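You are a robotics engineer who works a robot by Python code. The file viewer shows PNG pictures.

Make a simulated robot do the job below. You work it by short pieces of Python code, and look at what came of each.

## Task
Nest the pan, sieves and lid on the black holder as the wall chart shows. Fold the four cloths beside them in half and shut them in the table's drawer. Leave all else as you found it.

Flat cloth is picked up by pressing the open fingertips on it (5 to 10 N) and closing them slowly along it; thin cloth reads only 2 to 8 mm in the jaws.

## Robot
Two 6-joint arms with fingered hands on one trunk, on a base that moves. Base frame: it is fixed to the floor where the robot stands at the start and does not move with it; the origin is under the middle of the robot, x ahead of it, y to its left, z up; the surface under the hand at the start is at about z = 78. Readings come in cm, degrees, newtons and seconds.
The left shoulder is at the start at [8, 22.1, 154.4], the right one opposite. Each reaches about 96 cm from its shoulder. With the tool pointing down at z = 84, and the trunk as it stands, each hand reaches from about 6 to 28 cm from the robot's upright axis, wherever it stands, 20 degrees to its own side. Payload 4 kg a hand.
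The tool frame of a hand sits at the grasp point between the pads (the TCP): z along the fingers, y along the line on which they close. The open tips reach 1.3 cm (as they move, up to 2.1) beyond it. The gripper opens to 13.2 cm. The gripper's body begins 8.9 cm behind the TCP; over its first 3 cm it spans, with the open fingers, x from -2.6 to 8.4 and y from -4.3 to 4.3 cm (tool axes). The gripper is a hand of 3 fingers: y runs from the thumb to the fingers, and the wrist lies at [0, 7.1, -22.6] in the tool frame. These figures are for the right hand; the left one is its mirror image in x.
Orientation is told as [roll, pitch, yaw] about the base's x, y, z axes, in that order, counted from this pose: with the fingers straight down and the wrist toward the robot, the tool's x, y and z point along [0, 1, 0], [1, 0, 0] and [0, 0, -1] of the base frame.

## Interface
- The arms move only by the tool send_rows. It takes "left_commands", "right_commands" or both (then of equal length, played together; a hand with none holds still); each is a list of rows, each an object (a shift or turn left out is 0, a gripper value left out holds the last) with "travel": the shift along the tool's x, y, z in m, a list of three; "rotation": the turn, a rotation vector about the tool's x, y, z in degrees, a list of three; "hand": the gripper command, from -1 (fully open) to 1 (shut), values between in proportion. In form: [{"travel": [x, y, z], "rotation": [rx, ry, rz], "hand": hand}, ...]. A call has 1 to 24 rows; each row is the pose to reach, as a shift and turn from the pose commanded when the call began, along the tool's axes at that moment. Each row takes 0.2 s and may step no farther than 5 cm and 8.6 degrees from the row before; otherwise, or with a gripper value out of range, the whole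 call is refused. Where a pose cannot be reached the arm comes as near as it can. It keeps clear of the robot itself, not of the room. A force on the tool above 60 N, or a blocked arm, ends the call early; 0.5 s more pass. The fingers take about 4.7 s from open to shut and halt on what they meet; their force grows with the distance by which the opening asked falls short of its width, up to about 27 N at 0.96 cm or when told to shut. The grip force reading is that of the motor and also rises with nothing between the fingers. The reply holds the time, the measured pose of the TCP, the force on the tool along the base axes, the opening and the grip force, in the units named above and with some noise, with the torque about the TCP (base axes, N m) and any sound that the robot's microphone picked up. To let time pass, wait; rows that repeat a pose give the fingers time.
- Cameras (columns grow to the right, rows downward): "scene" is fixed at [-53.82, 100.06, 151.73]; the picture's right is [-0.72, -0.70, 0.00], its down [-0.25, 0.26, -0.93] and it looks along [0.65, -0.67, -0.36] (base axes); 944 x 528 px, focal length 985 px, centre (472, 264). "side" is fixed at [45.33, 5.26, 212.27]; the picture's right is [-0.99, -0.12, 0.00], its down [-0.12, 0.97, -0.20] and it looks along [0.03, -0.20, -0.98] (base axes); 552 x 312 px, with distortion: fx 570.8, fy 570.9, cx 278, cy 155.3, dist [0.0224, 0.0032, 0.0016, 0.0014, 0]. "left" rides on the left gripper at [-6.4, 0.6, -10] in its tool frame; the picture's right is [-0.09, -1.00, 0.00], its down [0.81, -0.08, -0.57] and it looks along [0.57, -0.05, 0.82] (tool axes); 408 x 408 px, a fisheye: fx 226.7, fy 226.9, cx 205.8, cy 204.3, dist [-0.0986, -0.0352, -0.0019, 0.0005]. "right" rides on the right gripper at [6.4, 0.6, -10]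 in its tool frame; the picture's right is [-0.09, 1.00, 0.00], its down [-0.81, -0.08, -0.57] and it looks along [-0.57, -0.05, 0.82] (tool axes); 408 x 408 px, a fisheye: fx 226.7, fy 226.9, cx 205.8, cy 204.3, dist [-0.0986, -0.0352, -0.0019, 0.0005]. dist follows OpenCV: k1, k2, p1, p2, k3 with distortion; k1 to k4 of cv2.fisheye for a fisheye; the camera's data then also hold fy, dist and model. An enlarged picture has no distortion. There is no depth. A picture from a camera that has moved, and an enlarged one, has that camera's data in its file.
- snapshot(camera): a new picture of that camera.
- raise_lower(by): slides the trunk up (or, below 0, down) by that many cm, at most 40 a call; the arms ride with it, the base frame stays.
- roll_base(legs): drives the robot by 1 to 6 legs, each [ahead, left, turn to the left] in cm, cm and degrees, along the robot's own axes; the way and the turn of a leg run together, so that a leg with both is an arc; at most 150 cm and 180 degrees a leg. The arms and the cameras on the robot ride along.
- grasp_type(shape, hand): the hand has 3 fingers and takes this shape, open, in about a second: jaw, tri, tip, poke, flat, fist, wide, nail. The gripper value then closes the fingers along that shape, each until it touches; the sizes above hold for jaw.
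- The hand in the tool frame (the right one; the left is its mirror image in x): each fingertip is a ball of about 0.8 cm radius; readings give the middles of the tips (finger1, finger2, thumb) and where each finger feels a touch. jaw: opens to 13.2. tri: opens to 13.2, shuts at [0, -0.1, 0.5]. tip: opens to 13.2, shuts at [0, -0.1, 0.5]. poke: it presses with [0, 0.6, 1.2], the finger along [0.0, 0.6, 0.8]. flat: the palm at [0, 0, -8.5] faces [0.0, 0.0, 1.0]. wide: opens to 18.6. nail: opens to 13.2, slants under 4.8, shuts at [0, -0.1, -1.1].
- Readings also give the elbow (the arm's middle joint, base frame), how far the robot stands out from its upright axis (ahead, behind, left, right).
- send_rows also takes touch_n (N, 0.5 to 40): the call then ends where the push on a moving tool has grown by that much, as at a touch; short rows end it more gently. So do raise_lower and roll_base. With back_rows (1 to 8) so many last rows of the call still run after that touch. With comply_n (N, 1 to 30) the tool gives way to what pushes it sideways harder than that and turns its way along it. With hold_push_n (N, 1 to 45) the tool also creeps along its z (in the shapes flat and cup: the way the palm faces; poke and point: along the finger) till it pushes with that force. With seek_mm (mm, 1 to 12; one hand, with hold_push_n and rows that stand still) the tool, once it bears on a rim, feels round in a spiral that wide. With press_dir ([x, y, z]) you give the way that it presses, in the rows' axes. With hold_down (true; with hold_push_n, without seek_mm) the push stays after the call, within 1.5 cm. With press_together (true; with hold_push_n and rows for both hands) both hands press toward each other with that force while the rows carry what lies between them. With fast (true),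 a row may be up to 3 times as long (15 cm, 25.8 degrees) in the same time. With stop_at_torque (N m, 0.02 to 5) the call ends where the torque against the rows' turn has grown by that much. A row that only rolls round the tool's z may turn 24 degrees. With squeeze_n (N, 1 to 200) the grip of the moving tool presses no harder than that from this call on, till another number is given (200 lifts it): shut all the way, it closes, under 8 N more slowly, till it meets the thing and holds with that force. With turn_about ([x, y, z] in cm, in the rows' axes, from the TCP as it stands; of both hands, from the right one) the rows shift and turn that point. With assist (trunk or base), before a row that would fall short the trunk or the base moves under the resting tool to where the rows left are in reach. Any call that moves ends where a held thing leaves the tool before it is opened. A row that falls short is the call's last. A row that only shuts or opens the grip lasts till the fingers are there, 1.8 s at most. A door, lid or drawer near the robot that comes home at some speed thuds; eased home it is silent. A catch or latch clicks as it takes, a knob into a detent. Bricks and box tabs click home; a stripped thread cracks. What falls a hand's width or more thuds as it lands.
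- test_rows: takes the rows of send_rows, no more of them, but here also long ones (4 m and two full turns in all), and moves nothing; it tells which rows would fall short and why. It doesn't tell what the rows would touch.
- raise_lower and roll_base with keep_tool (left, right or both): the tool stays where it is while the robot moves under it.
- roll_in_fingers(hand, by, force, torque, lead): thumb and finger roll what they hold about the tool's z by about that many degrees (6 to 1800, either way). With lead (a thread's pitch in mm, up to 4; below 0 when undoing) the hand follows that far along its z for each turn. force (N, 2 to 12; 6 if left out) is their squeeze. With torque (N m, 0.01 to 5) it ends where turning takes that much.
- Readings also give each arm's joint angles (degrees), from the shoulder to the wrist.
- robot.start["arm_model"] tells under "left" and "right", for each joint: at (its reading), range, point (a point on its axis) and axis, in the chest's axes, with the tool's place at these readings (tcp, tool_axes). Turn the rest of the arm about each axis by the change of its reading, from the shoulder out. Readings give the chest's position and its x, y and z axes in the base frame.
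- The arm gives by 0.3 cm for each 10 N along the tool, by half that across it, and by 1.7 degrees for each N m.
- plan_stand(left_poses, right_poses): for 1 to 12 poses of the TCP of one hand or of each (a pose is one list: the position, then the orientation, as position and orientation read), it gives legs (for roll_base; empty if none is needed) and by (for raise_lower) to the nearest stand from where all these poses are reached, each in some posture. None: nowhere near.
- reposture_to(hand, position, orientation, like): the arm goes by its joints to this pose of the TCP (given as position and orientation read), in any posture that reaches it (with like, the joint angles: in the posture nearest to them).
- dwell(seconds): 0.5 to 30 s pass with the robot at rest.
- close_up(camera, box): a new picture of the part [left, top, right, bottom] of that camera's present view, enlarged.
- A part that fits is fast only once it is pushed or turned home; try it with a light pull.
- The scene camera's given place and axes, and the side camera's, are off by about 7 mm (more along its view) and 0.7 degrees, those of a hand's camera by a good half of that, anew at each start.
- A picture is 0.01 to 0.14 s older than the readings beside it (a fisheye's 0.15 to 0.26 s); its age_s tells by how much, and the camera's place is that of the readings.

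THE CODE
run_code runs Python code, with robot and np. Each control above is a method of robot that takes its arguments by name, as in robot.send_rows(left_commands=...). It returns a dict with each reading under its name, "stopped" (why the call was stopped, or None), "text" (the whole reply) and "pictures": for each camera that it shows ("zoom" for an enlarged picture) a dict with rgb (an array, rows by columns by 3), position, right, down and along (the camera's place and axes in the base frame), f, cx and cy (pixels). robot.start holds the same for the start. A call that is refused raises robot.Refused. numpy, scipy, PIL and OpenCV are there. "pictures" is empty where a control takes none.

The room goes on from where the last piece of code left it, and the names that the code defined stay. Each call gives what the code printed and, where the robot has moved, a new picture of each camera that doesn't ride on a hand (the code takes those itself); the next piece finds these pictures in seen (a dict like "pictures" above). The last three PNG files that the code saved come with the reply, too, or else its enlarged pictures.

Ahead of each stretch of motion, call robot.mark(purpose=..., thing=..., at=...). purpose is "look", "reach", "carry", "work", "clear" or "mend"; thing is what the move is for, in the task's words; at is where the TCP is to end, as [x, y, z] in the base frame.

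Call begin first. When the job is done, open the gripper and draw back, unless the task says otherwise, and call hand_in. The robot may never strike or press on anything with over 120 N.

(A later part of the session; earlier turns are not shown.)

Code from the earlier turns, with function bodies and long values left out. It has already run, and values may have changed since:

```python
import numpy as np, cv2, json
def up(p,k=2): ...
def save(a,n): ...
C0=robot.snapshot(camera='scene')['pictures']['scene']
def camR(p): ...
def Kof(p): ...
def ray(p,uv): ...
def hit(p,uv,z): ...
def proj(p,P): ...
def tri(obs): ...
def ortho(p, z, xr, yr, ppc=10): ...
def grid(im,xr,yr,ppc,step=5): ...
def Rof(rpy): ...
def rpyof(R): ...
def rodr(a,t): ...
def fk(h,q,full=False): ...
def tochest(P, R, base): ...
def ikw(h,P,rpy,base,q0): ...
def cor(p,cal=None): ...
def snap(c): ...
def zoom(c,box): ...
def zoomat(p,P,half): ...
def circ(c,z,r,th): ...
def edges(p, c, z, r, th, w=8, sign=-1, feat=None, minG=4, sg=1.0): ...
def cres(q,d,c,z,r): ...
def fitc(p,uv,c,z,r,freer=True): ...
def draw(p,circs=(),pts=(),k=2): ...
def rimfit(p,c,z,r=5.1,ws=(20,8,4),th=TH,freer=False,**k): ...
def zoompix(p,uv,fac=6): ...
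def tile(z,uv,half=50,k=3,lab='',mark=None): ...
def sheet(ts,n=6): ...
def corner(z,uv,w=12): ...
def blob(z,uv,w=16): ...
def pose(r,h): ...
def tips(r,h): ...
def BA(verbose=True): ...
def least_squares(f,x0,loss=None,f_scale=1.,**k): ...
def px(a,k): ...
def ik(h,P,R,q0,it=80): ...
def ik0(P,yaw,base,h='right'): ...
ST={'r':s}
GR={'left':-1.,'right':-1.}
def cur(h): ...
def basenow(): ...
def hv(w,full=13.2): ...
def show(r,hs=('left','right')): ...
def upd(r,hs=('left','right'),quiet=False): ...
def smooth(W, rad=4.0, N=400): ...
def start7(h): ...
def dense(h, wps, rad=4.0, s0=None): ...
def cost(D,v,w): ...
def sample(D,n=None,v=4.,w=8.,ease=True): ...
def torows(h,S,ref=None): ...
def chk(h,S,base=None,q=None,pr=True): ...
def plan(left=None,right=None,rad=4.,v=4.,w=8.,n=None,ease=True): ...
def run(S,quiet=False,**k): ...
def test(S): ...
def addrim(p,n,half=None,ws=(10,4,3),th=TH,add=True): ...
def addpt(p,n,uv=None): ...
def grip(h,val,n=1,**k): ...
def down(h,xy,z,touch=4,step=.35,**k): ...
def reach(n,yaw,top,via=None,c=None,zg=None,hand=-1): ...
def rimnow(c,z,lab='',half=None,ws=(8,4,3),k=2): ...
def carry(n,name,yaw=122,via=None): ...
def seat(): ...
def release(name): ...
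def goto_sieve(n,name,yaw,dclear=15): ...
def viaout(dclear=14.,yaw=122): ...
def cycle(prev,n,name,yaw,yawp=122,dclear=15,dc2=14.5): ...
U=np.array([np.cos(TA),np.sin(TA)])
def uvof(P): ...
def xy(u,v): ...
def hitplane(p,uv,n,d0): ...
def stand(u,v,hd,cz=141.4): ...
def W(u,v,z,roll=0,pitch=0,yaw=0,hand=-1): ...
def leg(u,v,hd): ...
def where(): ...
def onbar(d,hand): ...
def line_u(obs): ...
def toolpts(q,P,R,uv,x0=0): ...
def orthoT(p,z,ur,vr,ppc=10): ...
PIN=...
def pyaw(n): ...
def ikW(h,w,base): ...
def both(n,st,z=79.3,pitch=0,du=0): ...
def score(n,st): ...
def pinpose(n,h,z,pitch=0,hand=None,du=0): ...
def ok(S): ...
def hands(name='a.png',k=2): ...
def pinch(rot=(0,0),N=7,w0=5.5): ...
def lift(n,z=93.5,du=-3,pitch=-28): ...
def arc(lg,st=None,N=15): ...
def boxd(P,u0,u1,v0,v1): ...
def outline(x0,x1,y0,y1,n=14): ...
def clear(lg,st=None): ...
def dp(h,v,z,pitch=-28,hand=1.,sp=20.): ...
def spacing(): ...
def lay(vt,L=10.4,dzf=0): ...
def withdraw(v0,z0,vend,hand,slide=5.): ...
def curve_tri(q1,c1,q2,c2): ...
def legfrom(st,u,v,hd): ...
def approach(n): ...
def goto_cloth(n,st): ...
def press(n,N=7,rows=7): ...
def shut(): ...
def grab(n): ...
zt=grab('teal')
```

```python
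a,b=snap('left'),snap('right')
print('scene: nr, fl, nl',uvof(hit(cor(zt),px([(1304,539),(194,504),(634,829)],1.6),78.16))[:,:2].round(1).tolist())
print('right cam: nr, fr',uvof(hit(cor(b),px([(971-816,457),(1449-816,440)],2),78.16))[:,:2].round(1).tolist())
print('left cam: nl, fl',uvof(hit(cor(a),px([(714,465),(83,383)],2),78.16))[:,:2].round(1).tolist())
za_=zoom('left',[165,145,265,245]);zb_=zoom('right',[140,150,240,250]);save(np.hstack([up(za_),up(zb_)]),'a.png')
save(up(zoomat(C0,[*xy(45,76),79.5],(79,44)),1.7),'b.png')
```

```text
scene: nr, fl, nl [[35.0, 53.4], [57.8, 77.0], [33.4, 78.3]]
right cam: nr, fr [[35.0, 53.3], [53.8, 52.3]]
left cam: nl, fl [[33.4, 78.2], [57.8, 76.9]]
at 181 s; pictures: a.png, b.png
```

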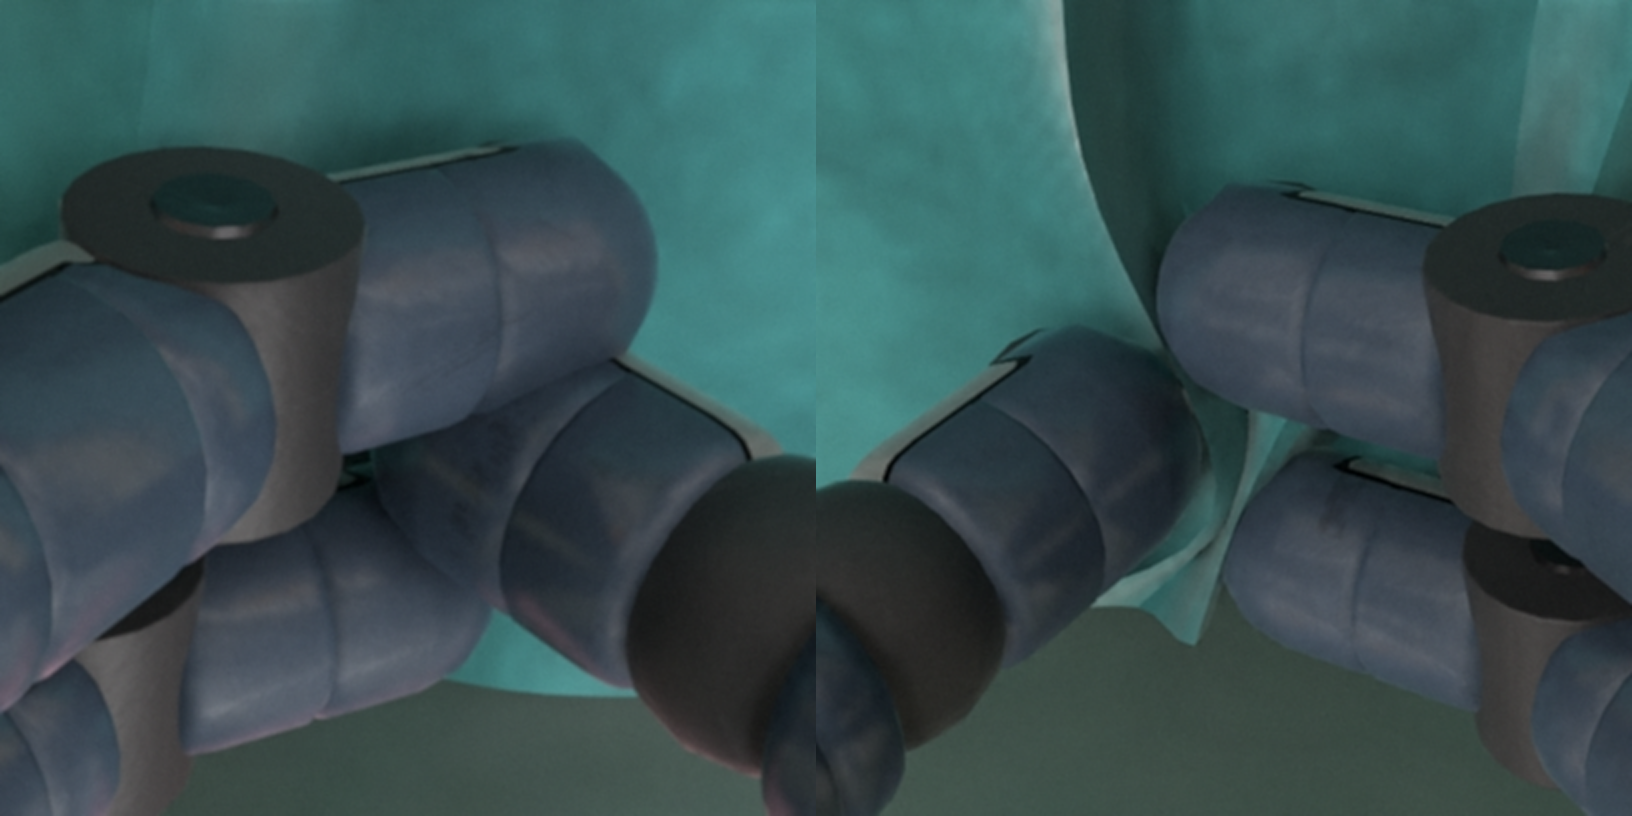

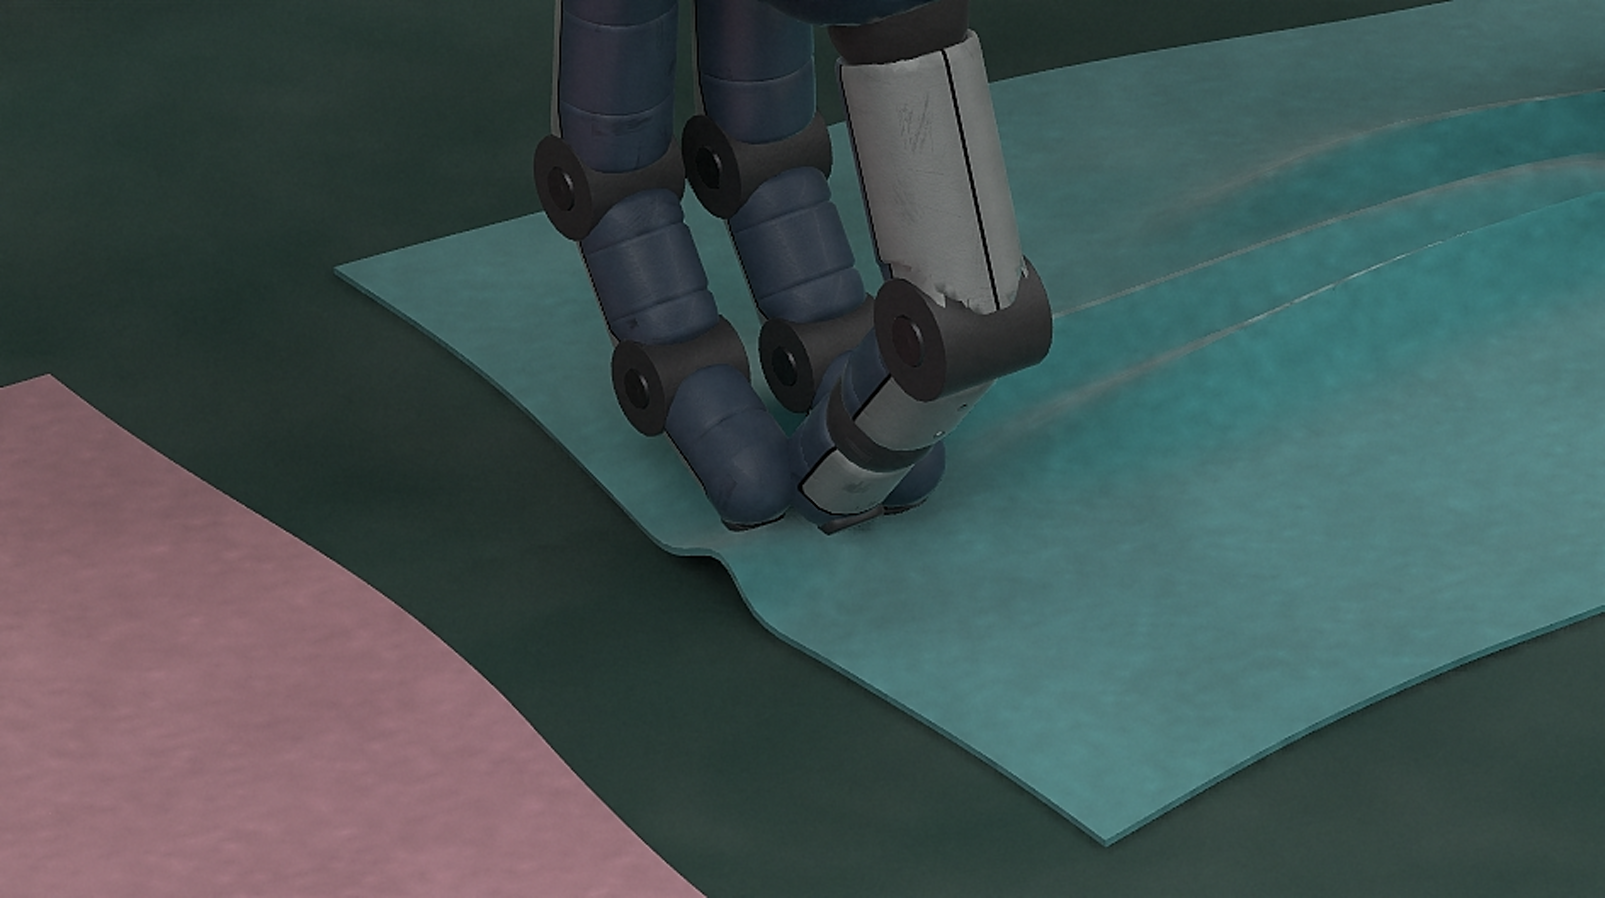

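```python
robot.mark(purpose='mend',thing='teal cloth',at=[*map(float,xy(45.5,75)),79.4])
w=start7('left');w6=6.2
S={'left':np.array([W(45.3,75.6,80.0,0,-.3,0,1.),W(45.4,75.3,80.5,0,-.2,0,1.),W(45.5,75.0,80.5,0,-.1,0,1.)])}
run(S,quiet=True);grip('left',hv(w6))
S={'left':np.tile(W(45.5,75.0,79.9,0,0,0,hv(w6)),(7,1))};r=run(S,hold_push_n=10)
def stage(hs,ws,N=10):
    vals=[hv(x) if x>0 else 1. for x in ws]
    r=robot.send_rows(**{h+'_commands':[{'hand':x} for x in vals] for h in hs},hold_push_n=N)
    for h in hs: GR[h]=vals[-1]
    upd(r,hs);print([r[h+'_fingertips'] for h in hs]);return r
r=stage(('left',),[5.8,5.4,5.0,5.0,4.6,4.2,3.8,3.8,3.8])
a=snap('left');save(up(a),'a.png');save(up(zoomat(C0,[*xy(45,72),79.5],(100,56)),1.7),'b.png')
```

```text
t 183.5 stop=None
 l [62.58, 11.49, 80.28] [-0.1, -0.5, -5.1] F[-0.3, 0.2, 0.0] T[-0.04, -0.03, 0.01] w6.24 g0.2 q[-16, 20, 0, 50, 16, -106, 25] 
  chest [15.46, 15.38, 151.99] [14.92, 15.42, -14.1] ['left_mean force: [-0.29, 0.4, 0.23]', 'right_mean force: [-0.78, 0.32, 3.09]', "left joints allow a turn about the tool's z of: [200.0, -140.0]"]
  tips [[-1.19, 3.98, 0.54], [1.21, 3.86, 0.55], [0.03, -3.98, 0.44]]
t 185.4 stop=None
 l [62.75, 11.48, 79.49] [0.0, -0.3, -4.9] F[-2.1, 1.3, 10.6] T[0.06, -0.2, -0.03] w6.14 g0.1 q[-16, 22, 0, 46, 16, -104, 24] 
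  chest [15.34, 15.42, 151.99] [14.92, 15.41, -14.1] ['left_mean force: [-1.14, 1.97, 9.41]', 'right_mean force: [-0.3, -0.1, 2.83]', "left joints allow a turn about the tool's z of: [200.0, -140.0]"]
t 186.8 stop=stopped in row 3 (left hand): the held thing left the tool; the commanded pose is now the measured one
 l [63.07, 11.34, 79.52] [0.1, -0.8, -4.8] F[0.5, 0.7, 2.9] T[0.06, -0.12, 0.0] w4.96 g0.0 q[-16, 22, 0, 46, 16, -104, 24] 
  chest [15.48, 15.39, 151.97] [14.92, 15.42, -14.1] ['left_mean force: [3.24, 0.86, 7.0]', 'right_mean force: [-0.58, -0.11, 3.36]', "left joints allow a turn about the tool's z of: [200.0, -140.0]", 'stopped in row 3 (left hand): the held thing left the tool; the commanded pose is now the measured one']
[[[-1.19, 3.46, 0.48], [1.2, 3.33, 0.58], [-0.01, -3.28, 0.4]]]
at 187 s; pictures: scene, side, a.png, b.png
```

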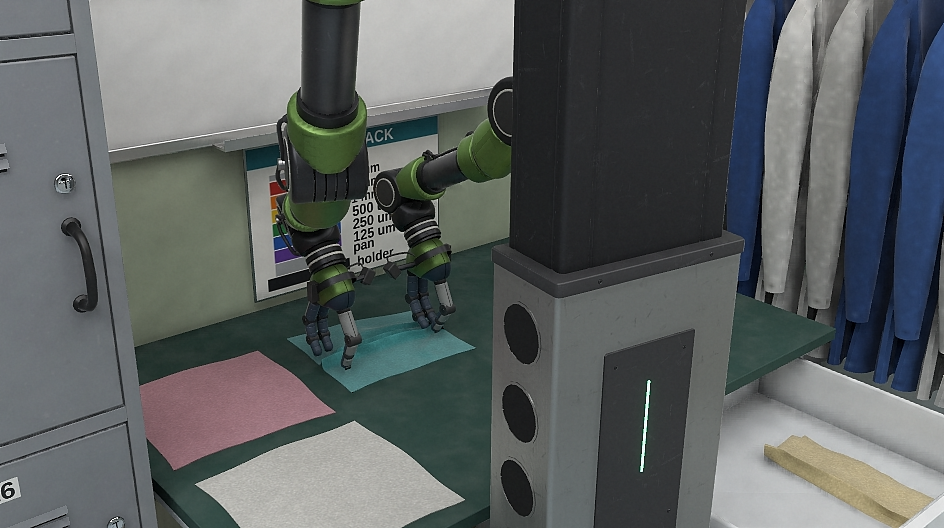

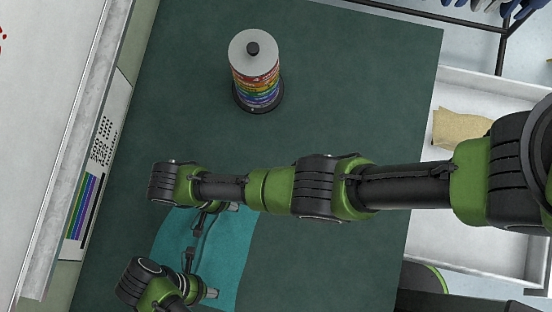

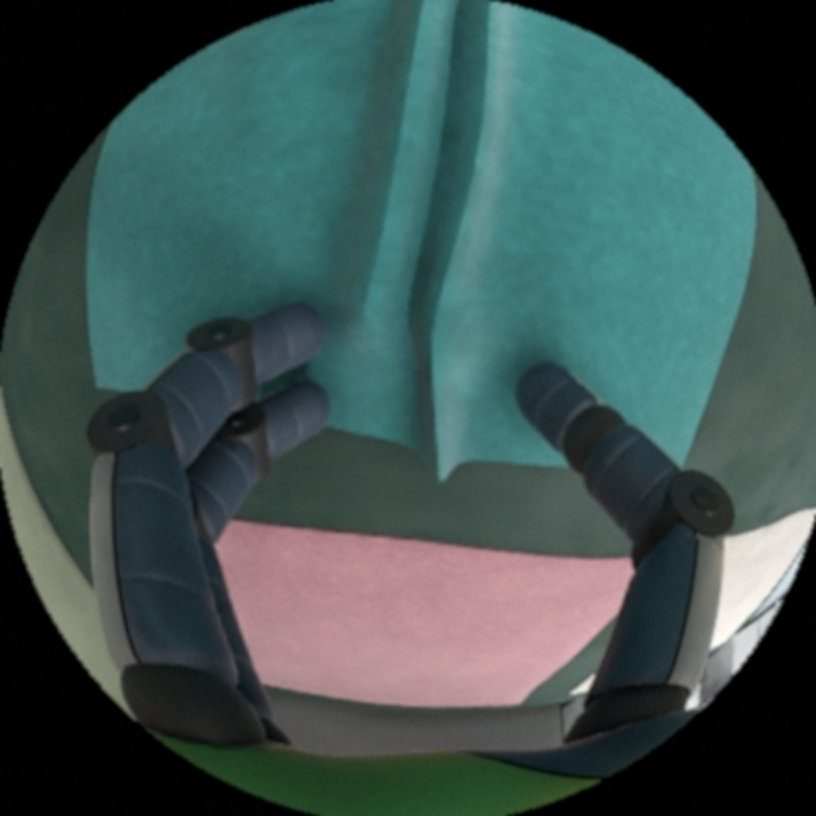

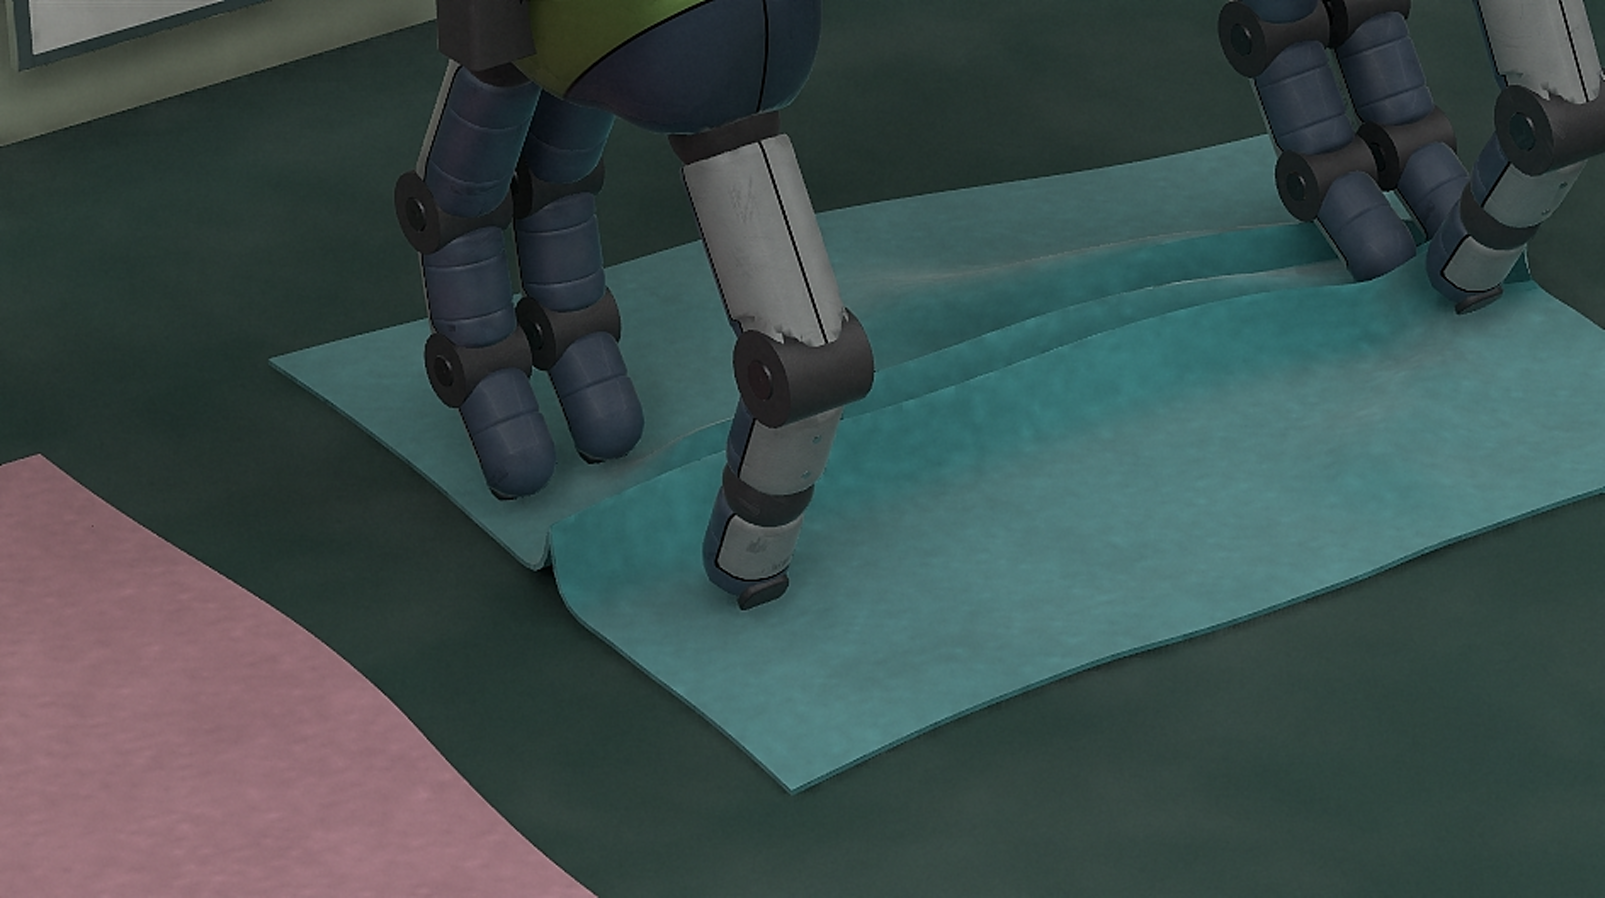

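```python
def corners(pix,z,k): print(uvof(hit(cor(z),px(pix,k),78.16))[:,:2].round(1).tolist())
z_=zoomat(C0,[*xy(45,72),79.5],(100,56));corners([(792,790),(270,358)],z_,1.7)
r=stage(('left',),[4.96,4.96,4.96,0,0],9);where()
a,b=hands();z_=zoomat(C0,[*xy(45,66),82],(130,73));save(up(z_,1.6),'b.png')
```

```text
[[35.4, 78.8], [58.2, 76.6]]
t 189.6 stop=None
 l [62.98, 11.34, 79.15] [0.0, -0.5, -4.8] F[0.2, -1.1, 1.3] T[0.1, 0.0, 0.02] w1.28 g27.9 q[-16, 22, 0, 44, 16, -103, 24] 
  chest [15.47, 15.36, 151.99] [14.92, 15.42, -14.1] ['left_mean force: [0.78, 0.18, 6.06]', 'right_mean force: [-0.46, 0.09, 1.39]', "left joints allow a turn about the tool's z of: [200.0, -140.0]"]
[[[-1.21, 0.11, 0.11], [1.23, 0.2, -0.06], [0.02, -0.52, -0.31]]]
base uv [-2.42 74.84] hd -9.1 | L [45.82 74.92 79.15] R [45.37 55.66 79.48]
at 190 s; pictures: scene, side, a.png, b.png
```

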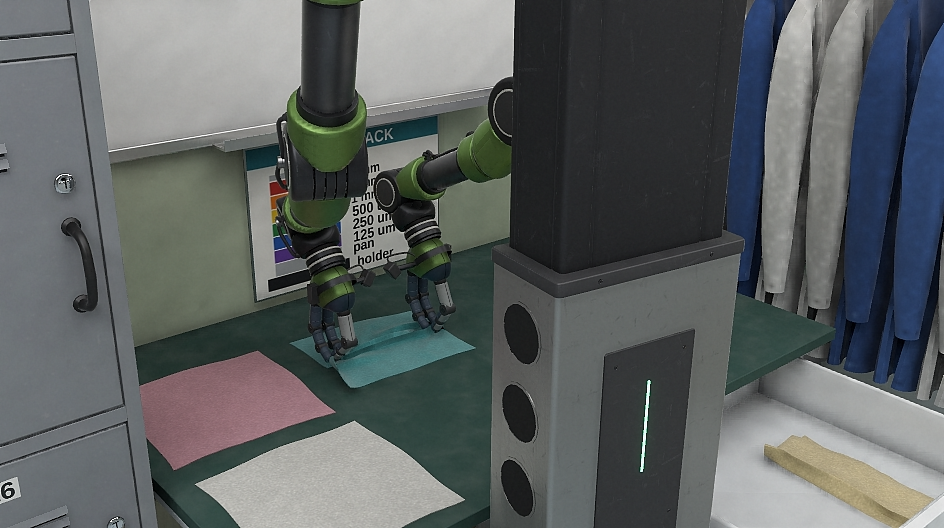

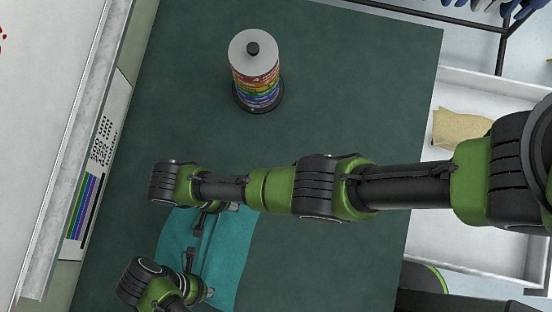

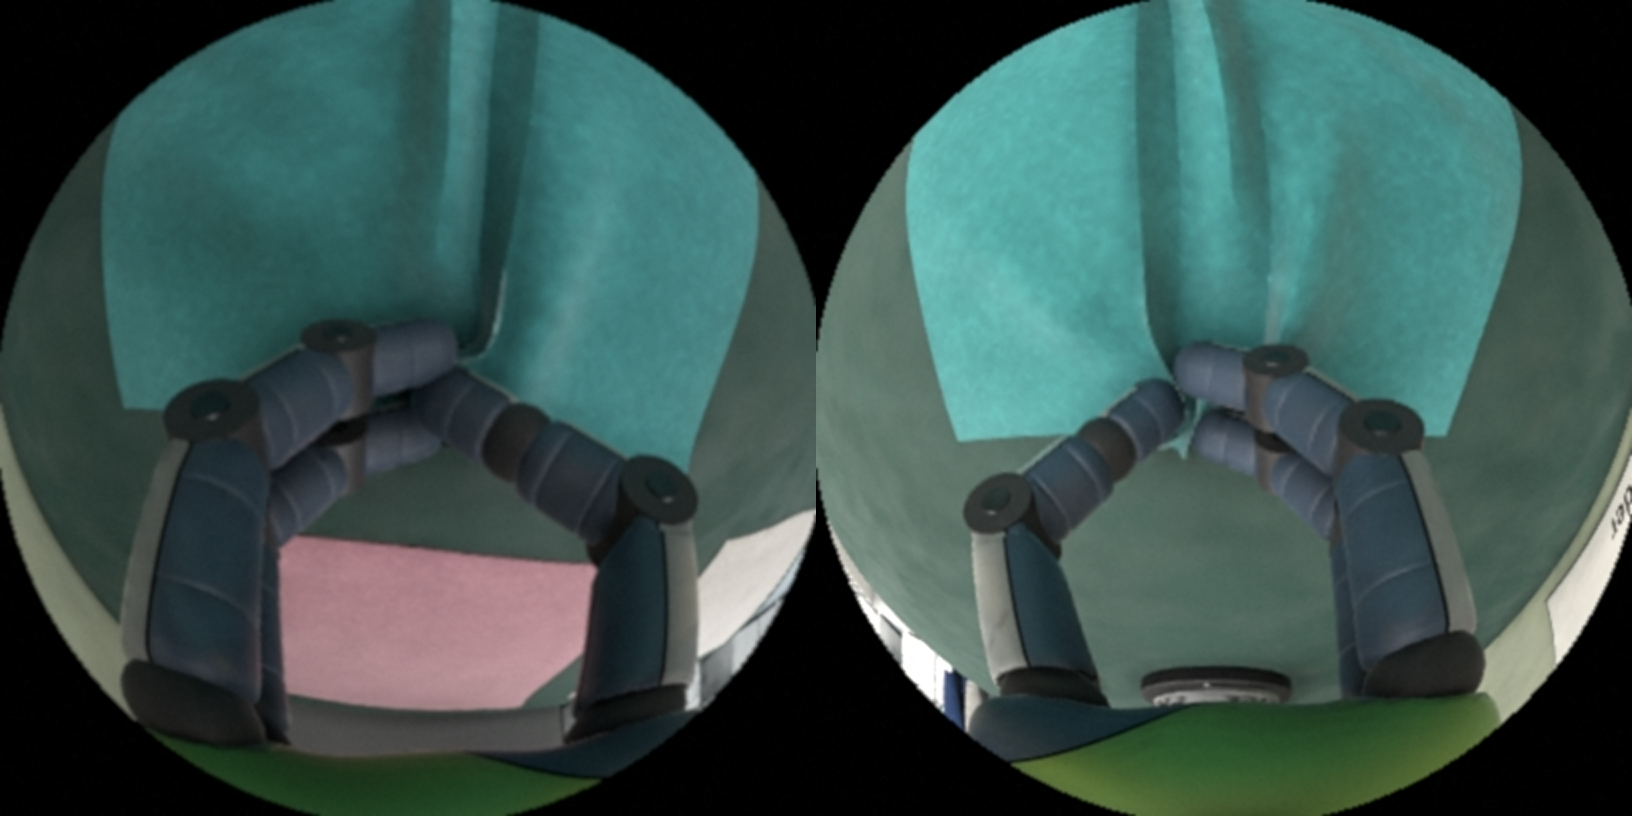

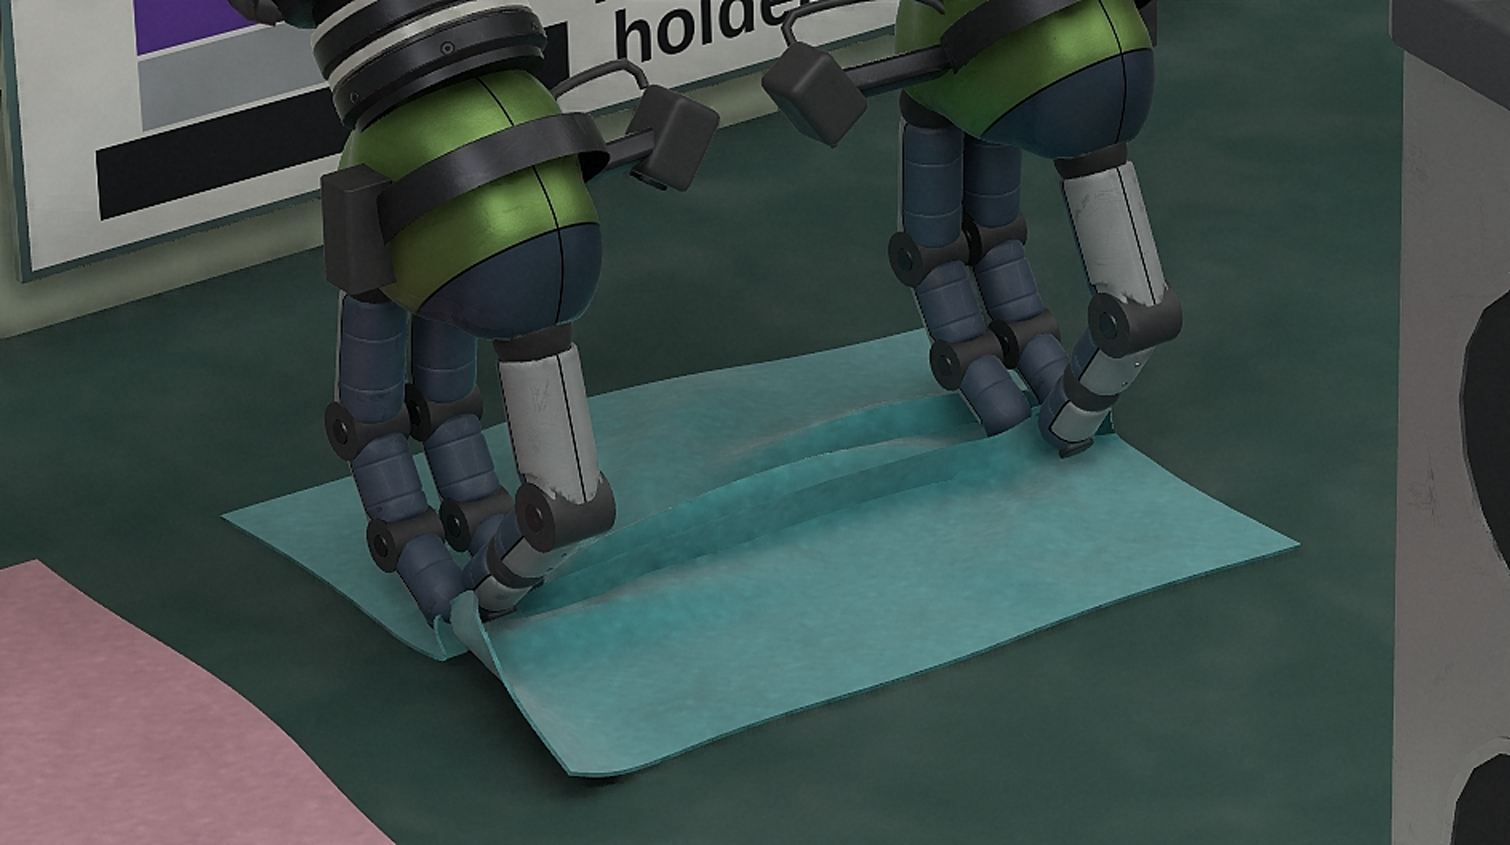

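```python
def lift(n,z=93,du=-5,pitch=-30):
    wp={}
    for h in('left','right'):
        w=start7(h);a=w.copy();a[2]=82.5;a[4]=-6;b=w.copy();b[2]=z;b[4]=pitch;b[:2]+=du*U;wp[h]=[a,b]
    c=(wp['left'][1]+wp['right'][1])/2;robot.mark(purpose='work',thing=n+' cloth',at=[float(x) for x in c[:3]])
    S=plan(**wp,v=1.6,w=5,rad=2)
    for h in S: chk(h,S[h])
    if not ok(S): return
    r=run(S);print(r['left_fingertips'],r['right_fingertips']);where();hands()
    z=zoomat(C0,c[:3]-[0,0,6],(130,73));save(up(z,1.6),'b.png');return z
zt=lift('teal',du=-2)
```

```text
left margins [11, 8, 7, 6, 6, 6, 6, 7, 7, 8] [ -26.   -4.    0.  103.    6. -107.   37.]
right margins [10, 6, 4, 3, 3, 3, 4, 4, 5, 6] [ -15.   -3.    0.  102.    1. -109.    6.]
every row is in reach
t 191.4 stop=stopped in row 4 (left hand): the held thing left the tool; the commanded pose is now the measured one
 l [62.67, 11.39, 84.03] [0.1, -9.7, -4.9] F[-0.1, 0.0, 0.0] T[0.0, -0.02, 0.01] w0.00 g17.3 q[-18, 11, 0, 71, 14, -109, 29]
 r [60.58, -7.78, 84.24] [-0.3, -9.9, -4.6] F[-1.4, 0.0, 0.1] T[-0.07, -0.26, -0.01] w1.06 g27.2 q[-14, 14, 0, 68, 2, -112, 5] 
  chest [15.42, 15.37, 151.99] [14.92, 15.42, -14.1] ["left joints allow a turn about the tool's z of: [210.0, -140.0]", "right joints allow a turn about the tool's z of: [170.0, -180.0]", 'stopped in row 4 (left hand): the held thing left the tool; the commanded pose is now the measured one']
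[[-1.14, 0.5, 0.61], [1.15, 0.39, 0.51], [0.08, -0.83, 0.39]] [[1.24, -0.36, 0.11], [-1.18, -0.21, 0.23], [0.0, -1.83, 0.07]]
base uv [-2.42 74.84] hd -9.1 | L [45.5  74.95 84.03] R [45.07 55.67 84.24]
at 193 s; pictures: scene, side, a.png, b.png
```

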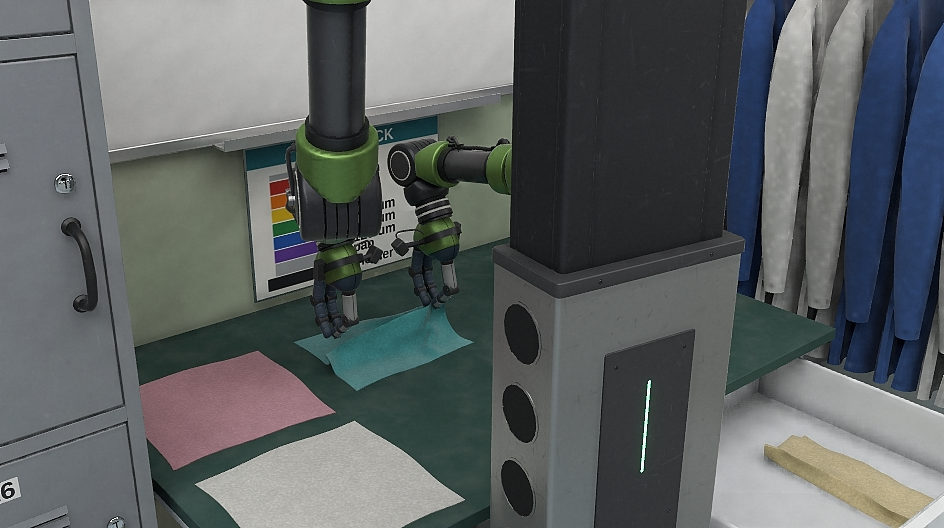

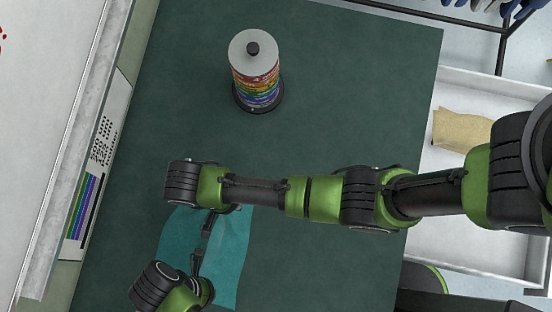

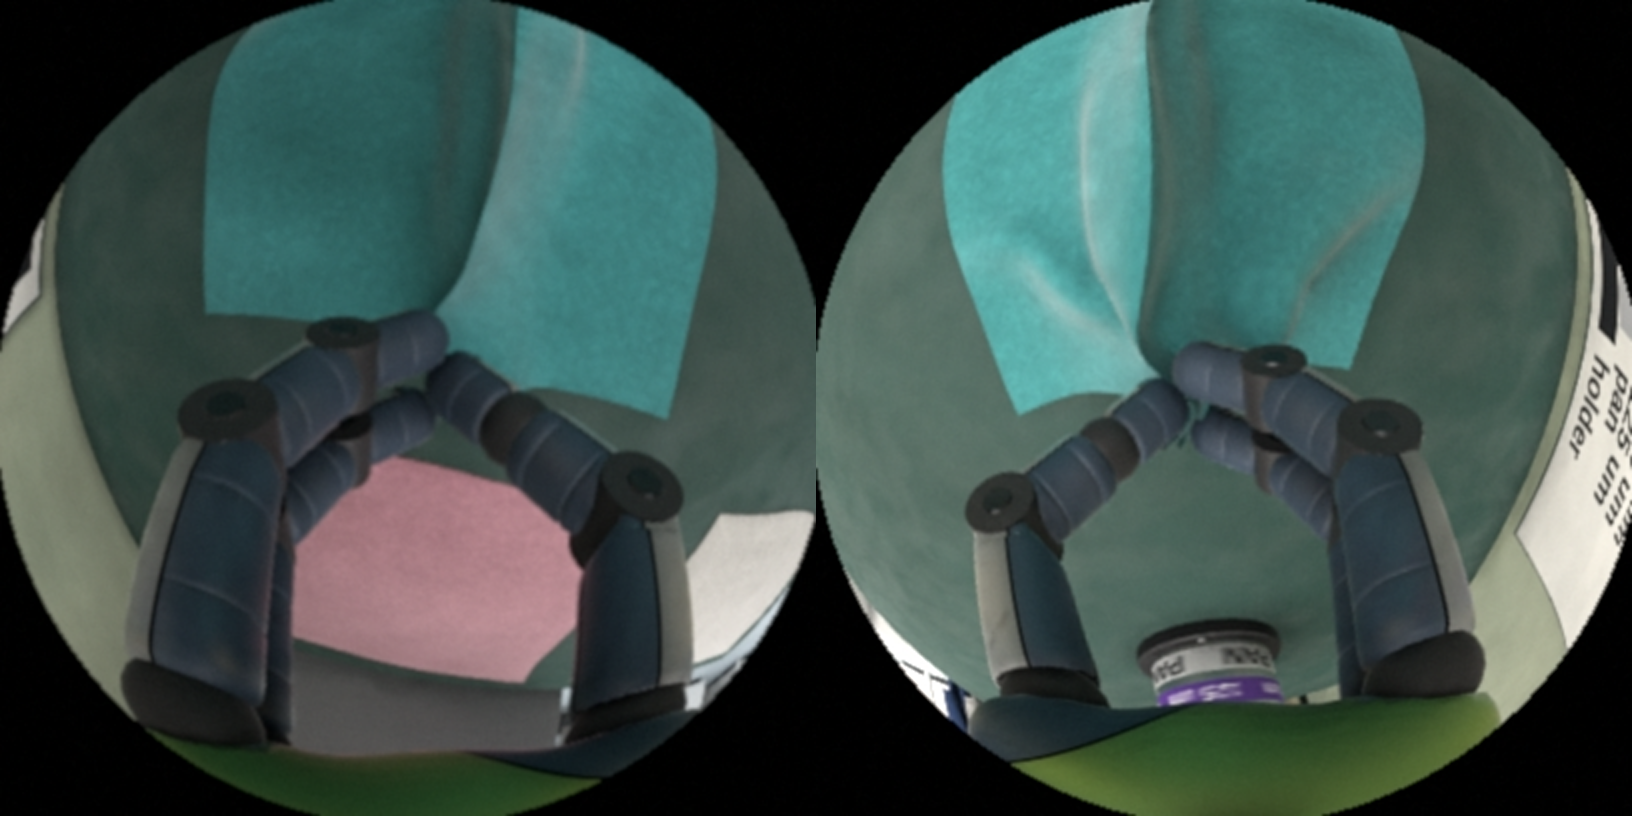

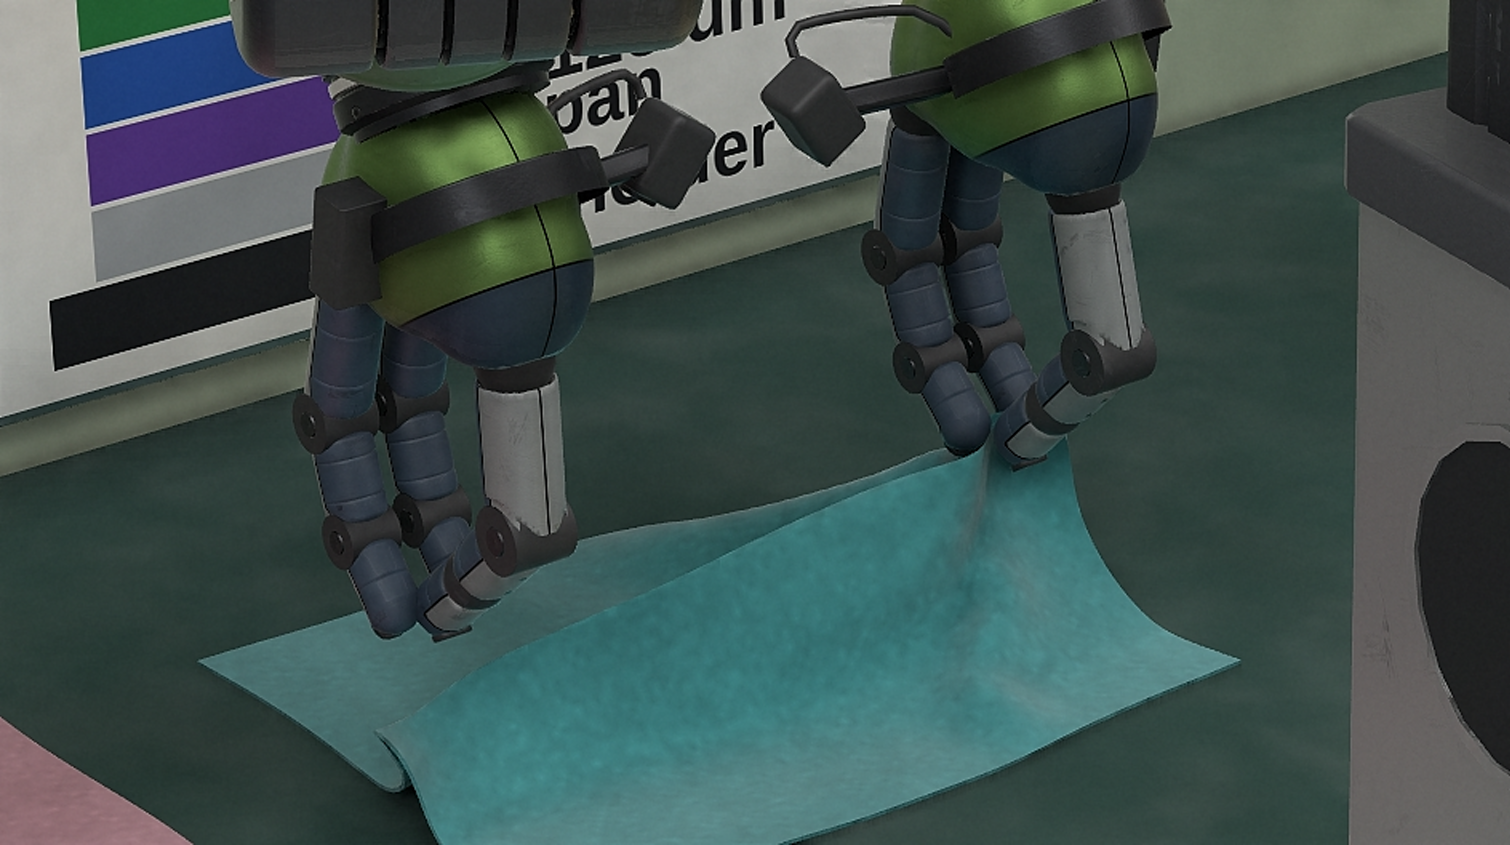

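```python
a=snap('left');z_=zoomat(C0,[*xy(45,74),79.5],(79,44));save(up(z_,1.8),'b.png')
print('nl, fl',uvof(hit(cor(a),px([(668,417),(206,312)],2),78.16))[:,:2].round(1).tolist())
b=snap('right');print('nr, fr',uvof(hit(cor(b),px([(1018-816,414),(1351-816,368)],2),78.16))[:,:2].round(1).tolist())
crest=px([(378,733),(410,712),(450,686),(500,660),(600,612),(700,566),(800,520),(900,478),(965,455)],1.6)
print(curve_tri(cor(a),px([(516,30),(512,100),(500,170),(484,230),(462,275),(440,308)],2),cor(zt),crest))
za_=zoom('left',[150,60,320,230]);save(up(za_,2.5),'a.png')
```

```text
nl, fl [[35.4, 77.7], [56.2, 76.4]]
nr, fr [[36.5, 52.9], [52.0, 52.1]]
[[44.42 64.6  82.81  0.01]
 [44.43 67.25 82.51  0.02]
 [44.53 69.34 82.21  0.02]
 [44.72 71.08 81.89  0.02]
 [45.16 72.61 81.39  0.01]
 [45.7  73.94 80.83  0.  ]]
at 194 s; pictures: b.png, a.png
```

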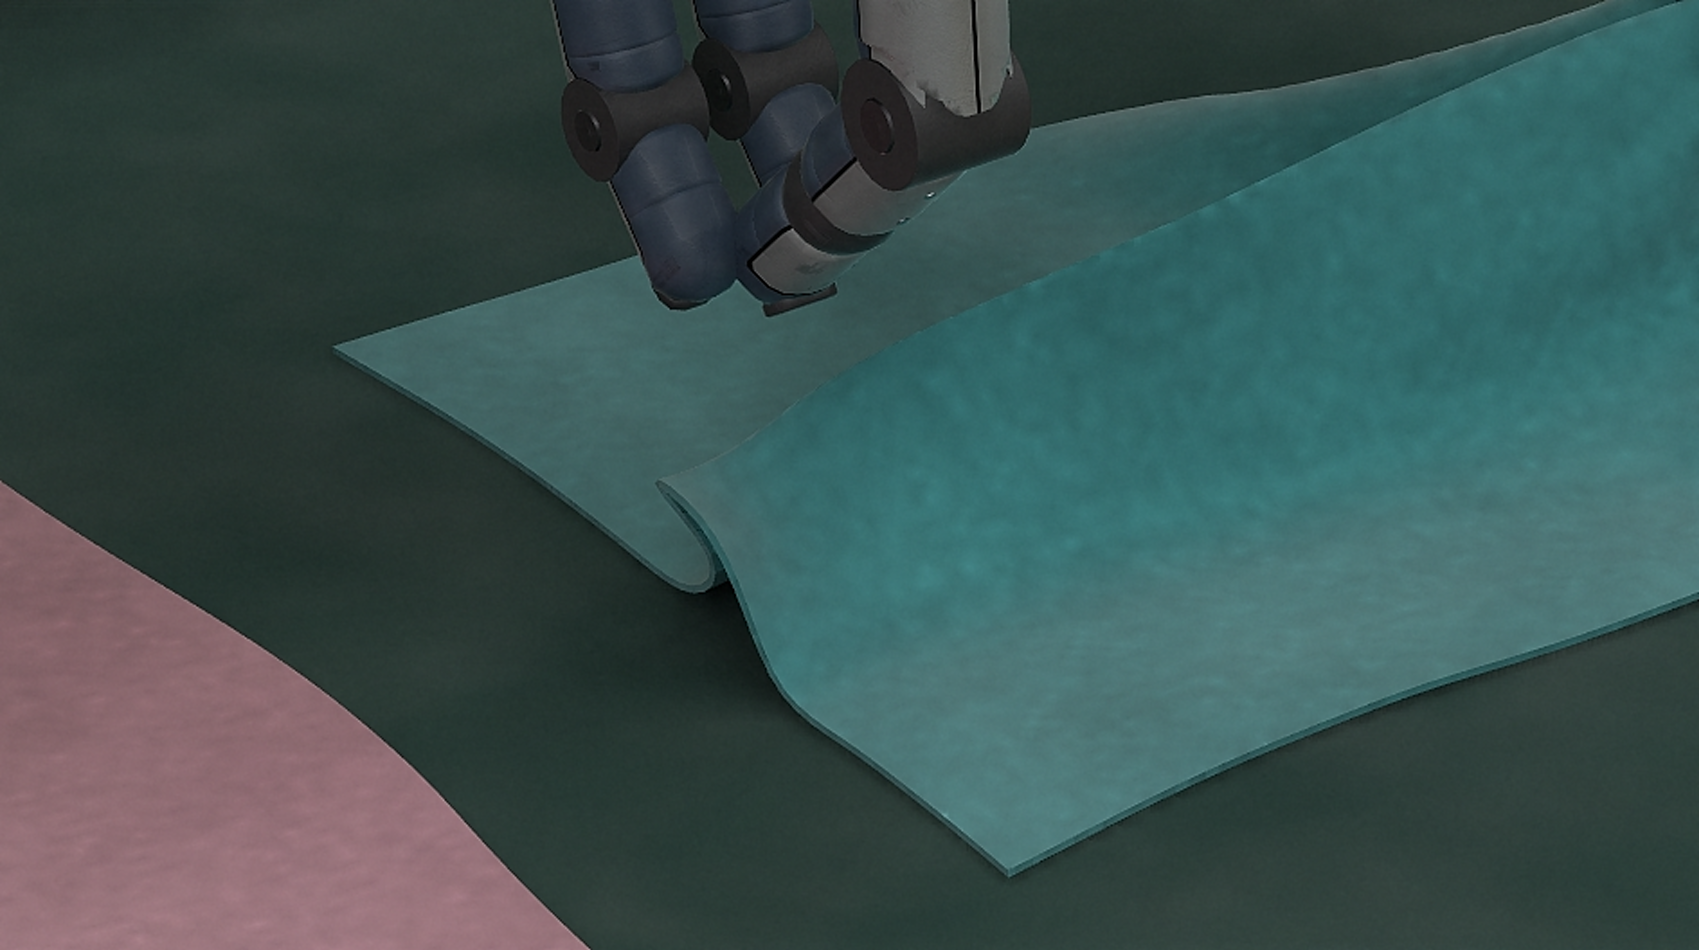

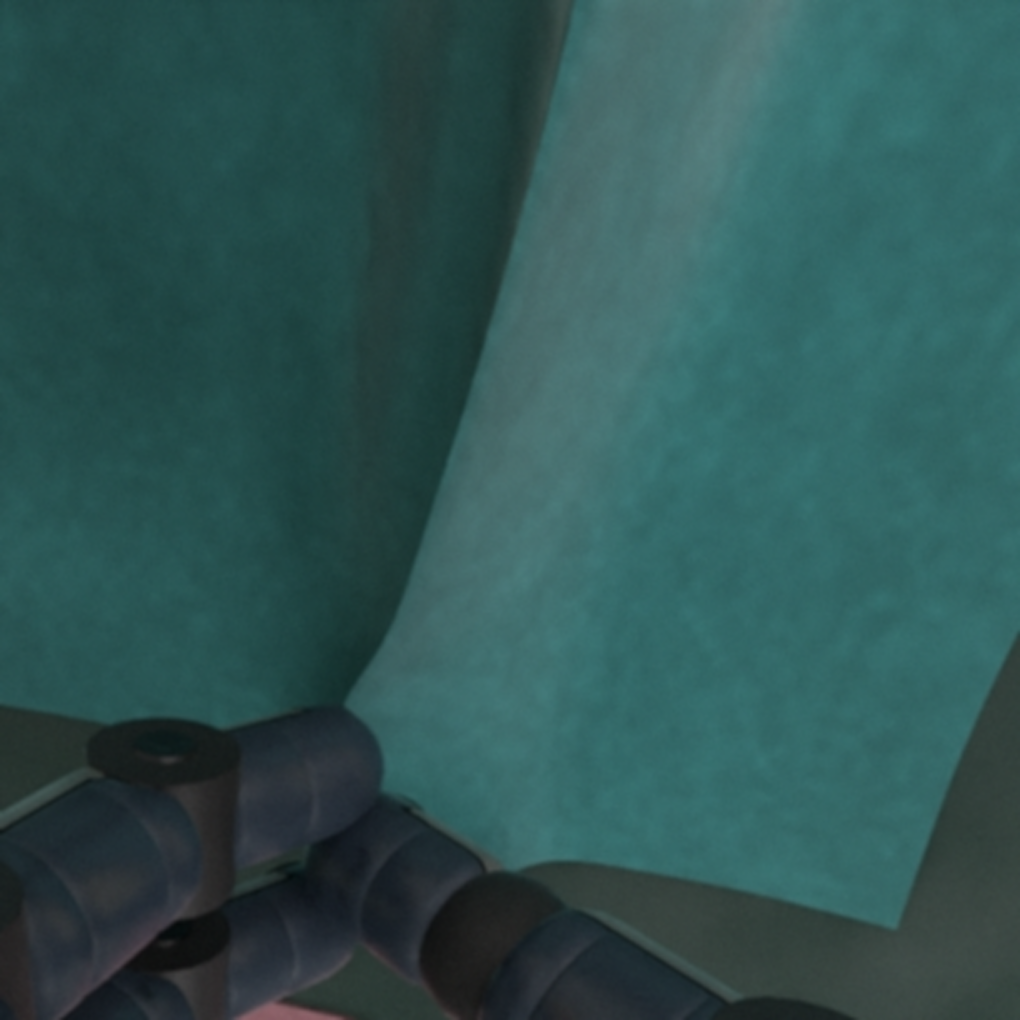

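```python
robot.mark(purpose='mend',thing='teal cloth',at=[*map(float,xy(45.7,74.2)),79.5])
w7=6.4
S={'left':np.array([W(45.55,74.7,84,0,-7,0,.7),W(45.6,74.4,83.8,0,-5,0,.4),W(45.7,74.2,83.6,0,-4,0,hv(w7))])}
run(S,quiet=True)
if ST['r']['left_width']<w7-.4: grip('left',hv(w7))
r=run(plan(left=[W(45.7,74.2,80.1,0,-.2,0,hv(w7))],v=1.5))
S={'left':np.tile(W(45.7,74.2,79.9,0,-.2,0,hv(w7)),(6,1))};r=run(S,hold_push_n=7)
a=snap('left');z_=zoomat(C0,[*xy(45,74),79.5],(79,44));save(up(z_,1.6),'c.png')
r=stage(('left',),[0,0],7);where()
a,b=hands();z_=zoomat(C0,[*xy(45,74),79.5],(79,44));save(up(z_,1.6),'b.png')
```

```text
t 196.3 stop=None
 l [62.75, 10.59, 80.11] [0.1, -0.3, -4.9] F[-0.2, 0.0, 0.3] T[0.0, -0.02, 0.01] w6.34 g0.0 q[-17, 22, 0, 47, 17, -105, 25] 
  chest [15.46, 15.36, 151.99] [14.92, 15.42, -14.1] ["left joints allow a turn about the tool's z of: [200.0, -140.0]"]
t 197.6 stop=None
 l [62.94, 10.61, 79.46] [-0.2, -0.2, -4.8] F[-1.3, 2.3, 9.0] T[0.0, -0.28, 0.07] w6.34 g0.1 q[-17, 23, 0, 44, 17, -103, 24] 
  chest [15.37, 15.41, 152.0] [14.92, 15.42, -14.1] ['left_mean force: [-0.29, 0.93, 4.83]', 'right_mean force: [-1.58, 0.6, 0.24]', "left joints allow a turn about the tool's z of: [200.0, -140.0]"]
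t 202.1 stop=None
 l [62.93, 10.58, 79.37] [-0.3, -0.2, -4.9] F[0.1, 0.2, 7.0] T[0.04, -0.08, 0.0] w1.18 g26.5 q[-17, 23, 0, 43, 17, -103, 24] 
  chest [15.4, 15.38, 152.0] [14.92, 15.42, -14.1] ['left_mean force: [0.68, -0.47, 4.63]', 'right_mean force: [-1.12, 0.54, 0.79]', "left joints allow a turn about the tool's z of: [200.0, -140.0]"]
[[[-1.29, 2.34, 0.39], [1.24, 2.43, 0.35], [-0.06, 1.31, -0.51]]]
base uv [-2.42 74.84] hd -9.1 | L [45.83 74.16 79.37] R [45.03 55.67 84.27]
at 202 s; pictures: scene, side, c.png, a.png, b.png
```

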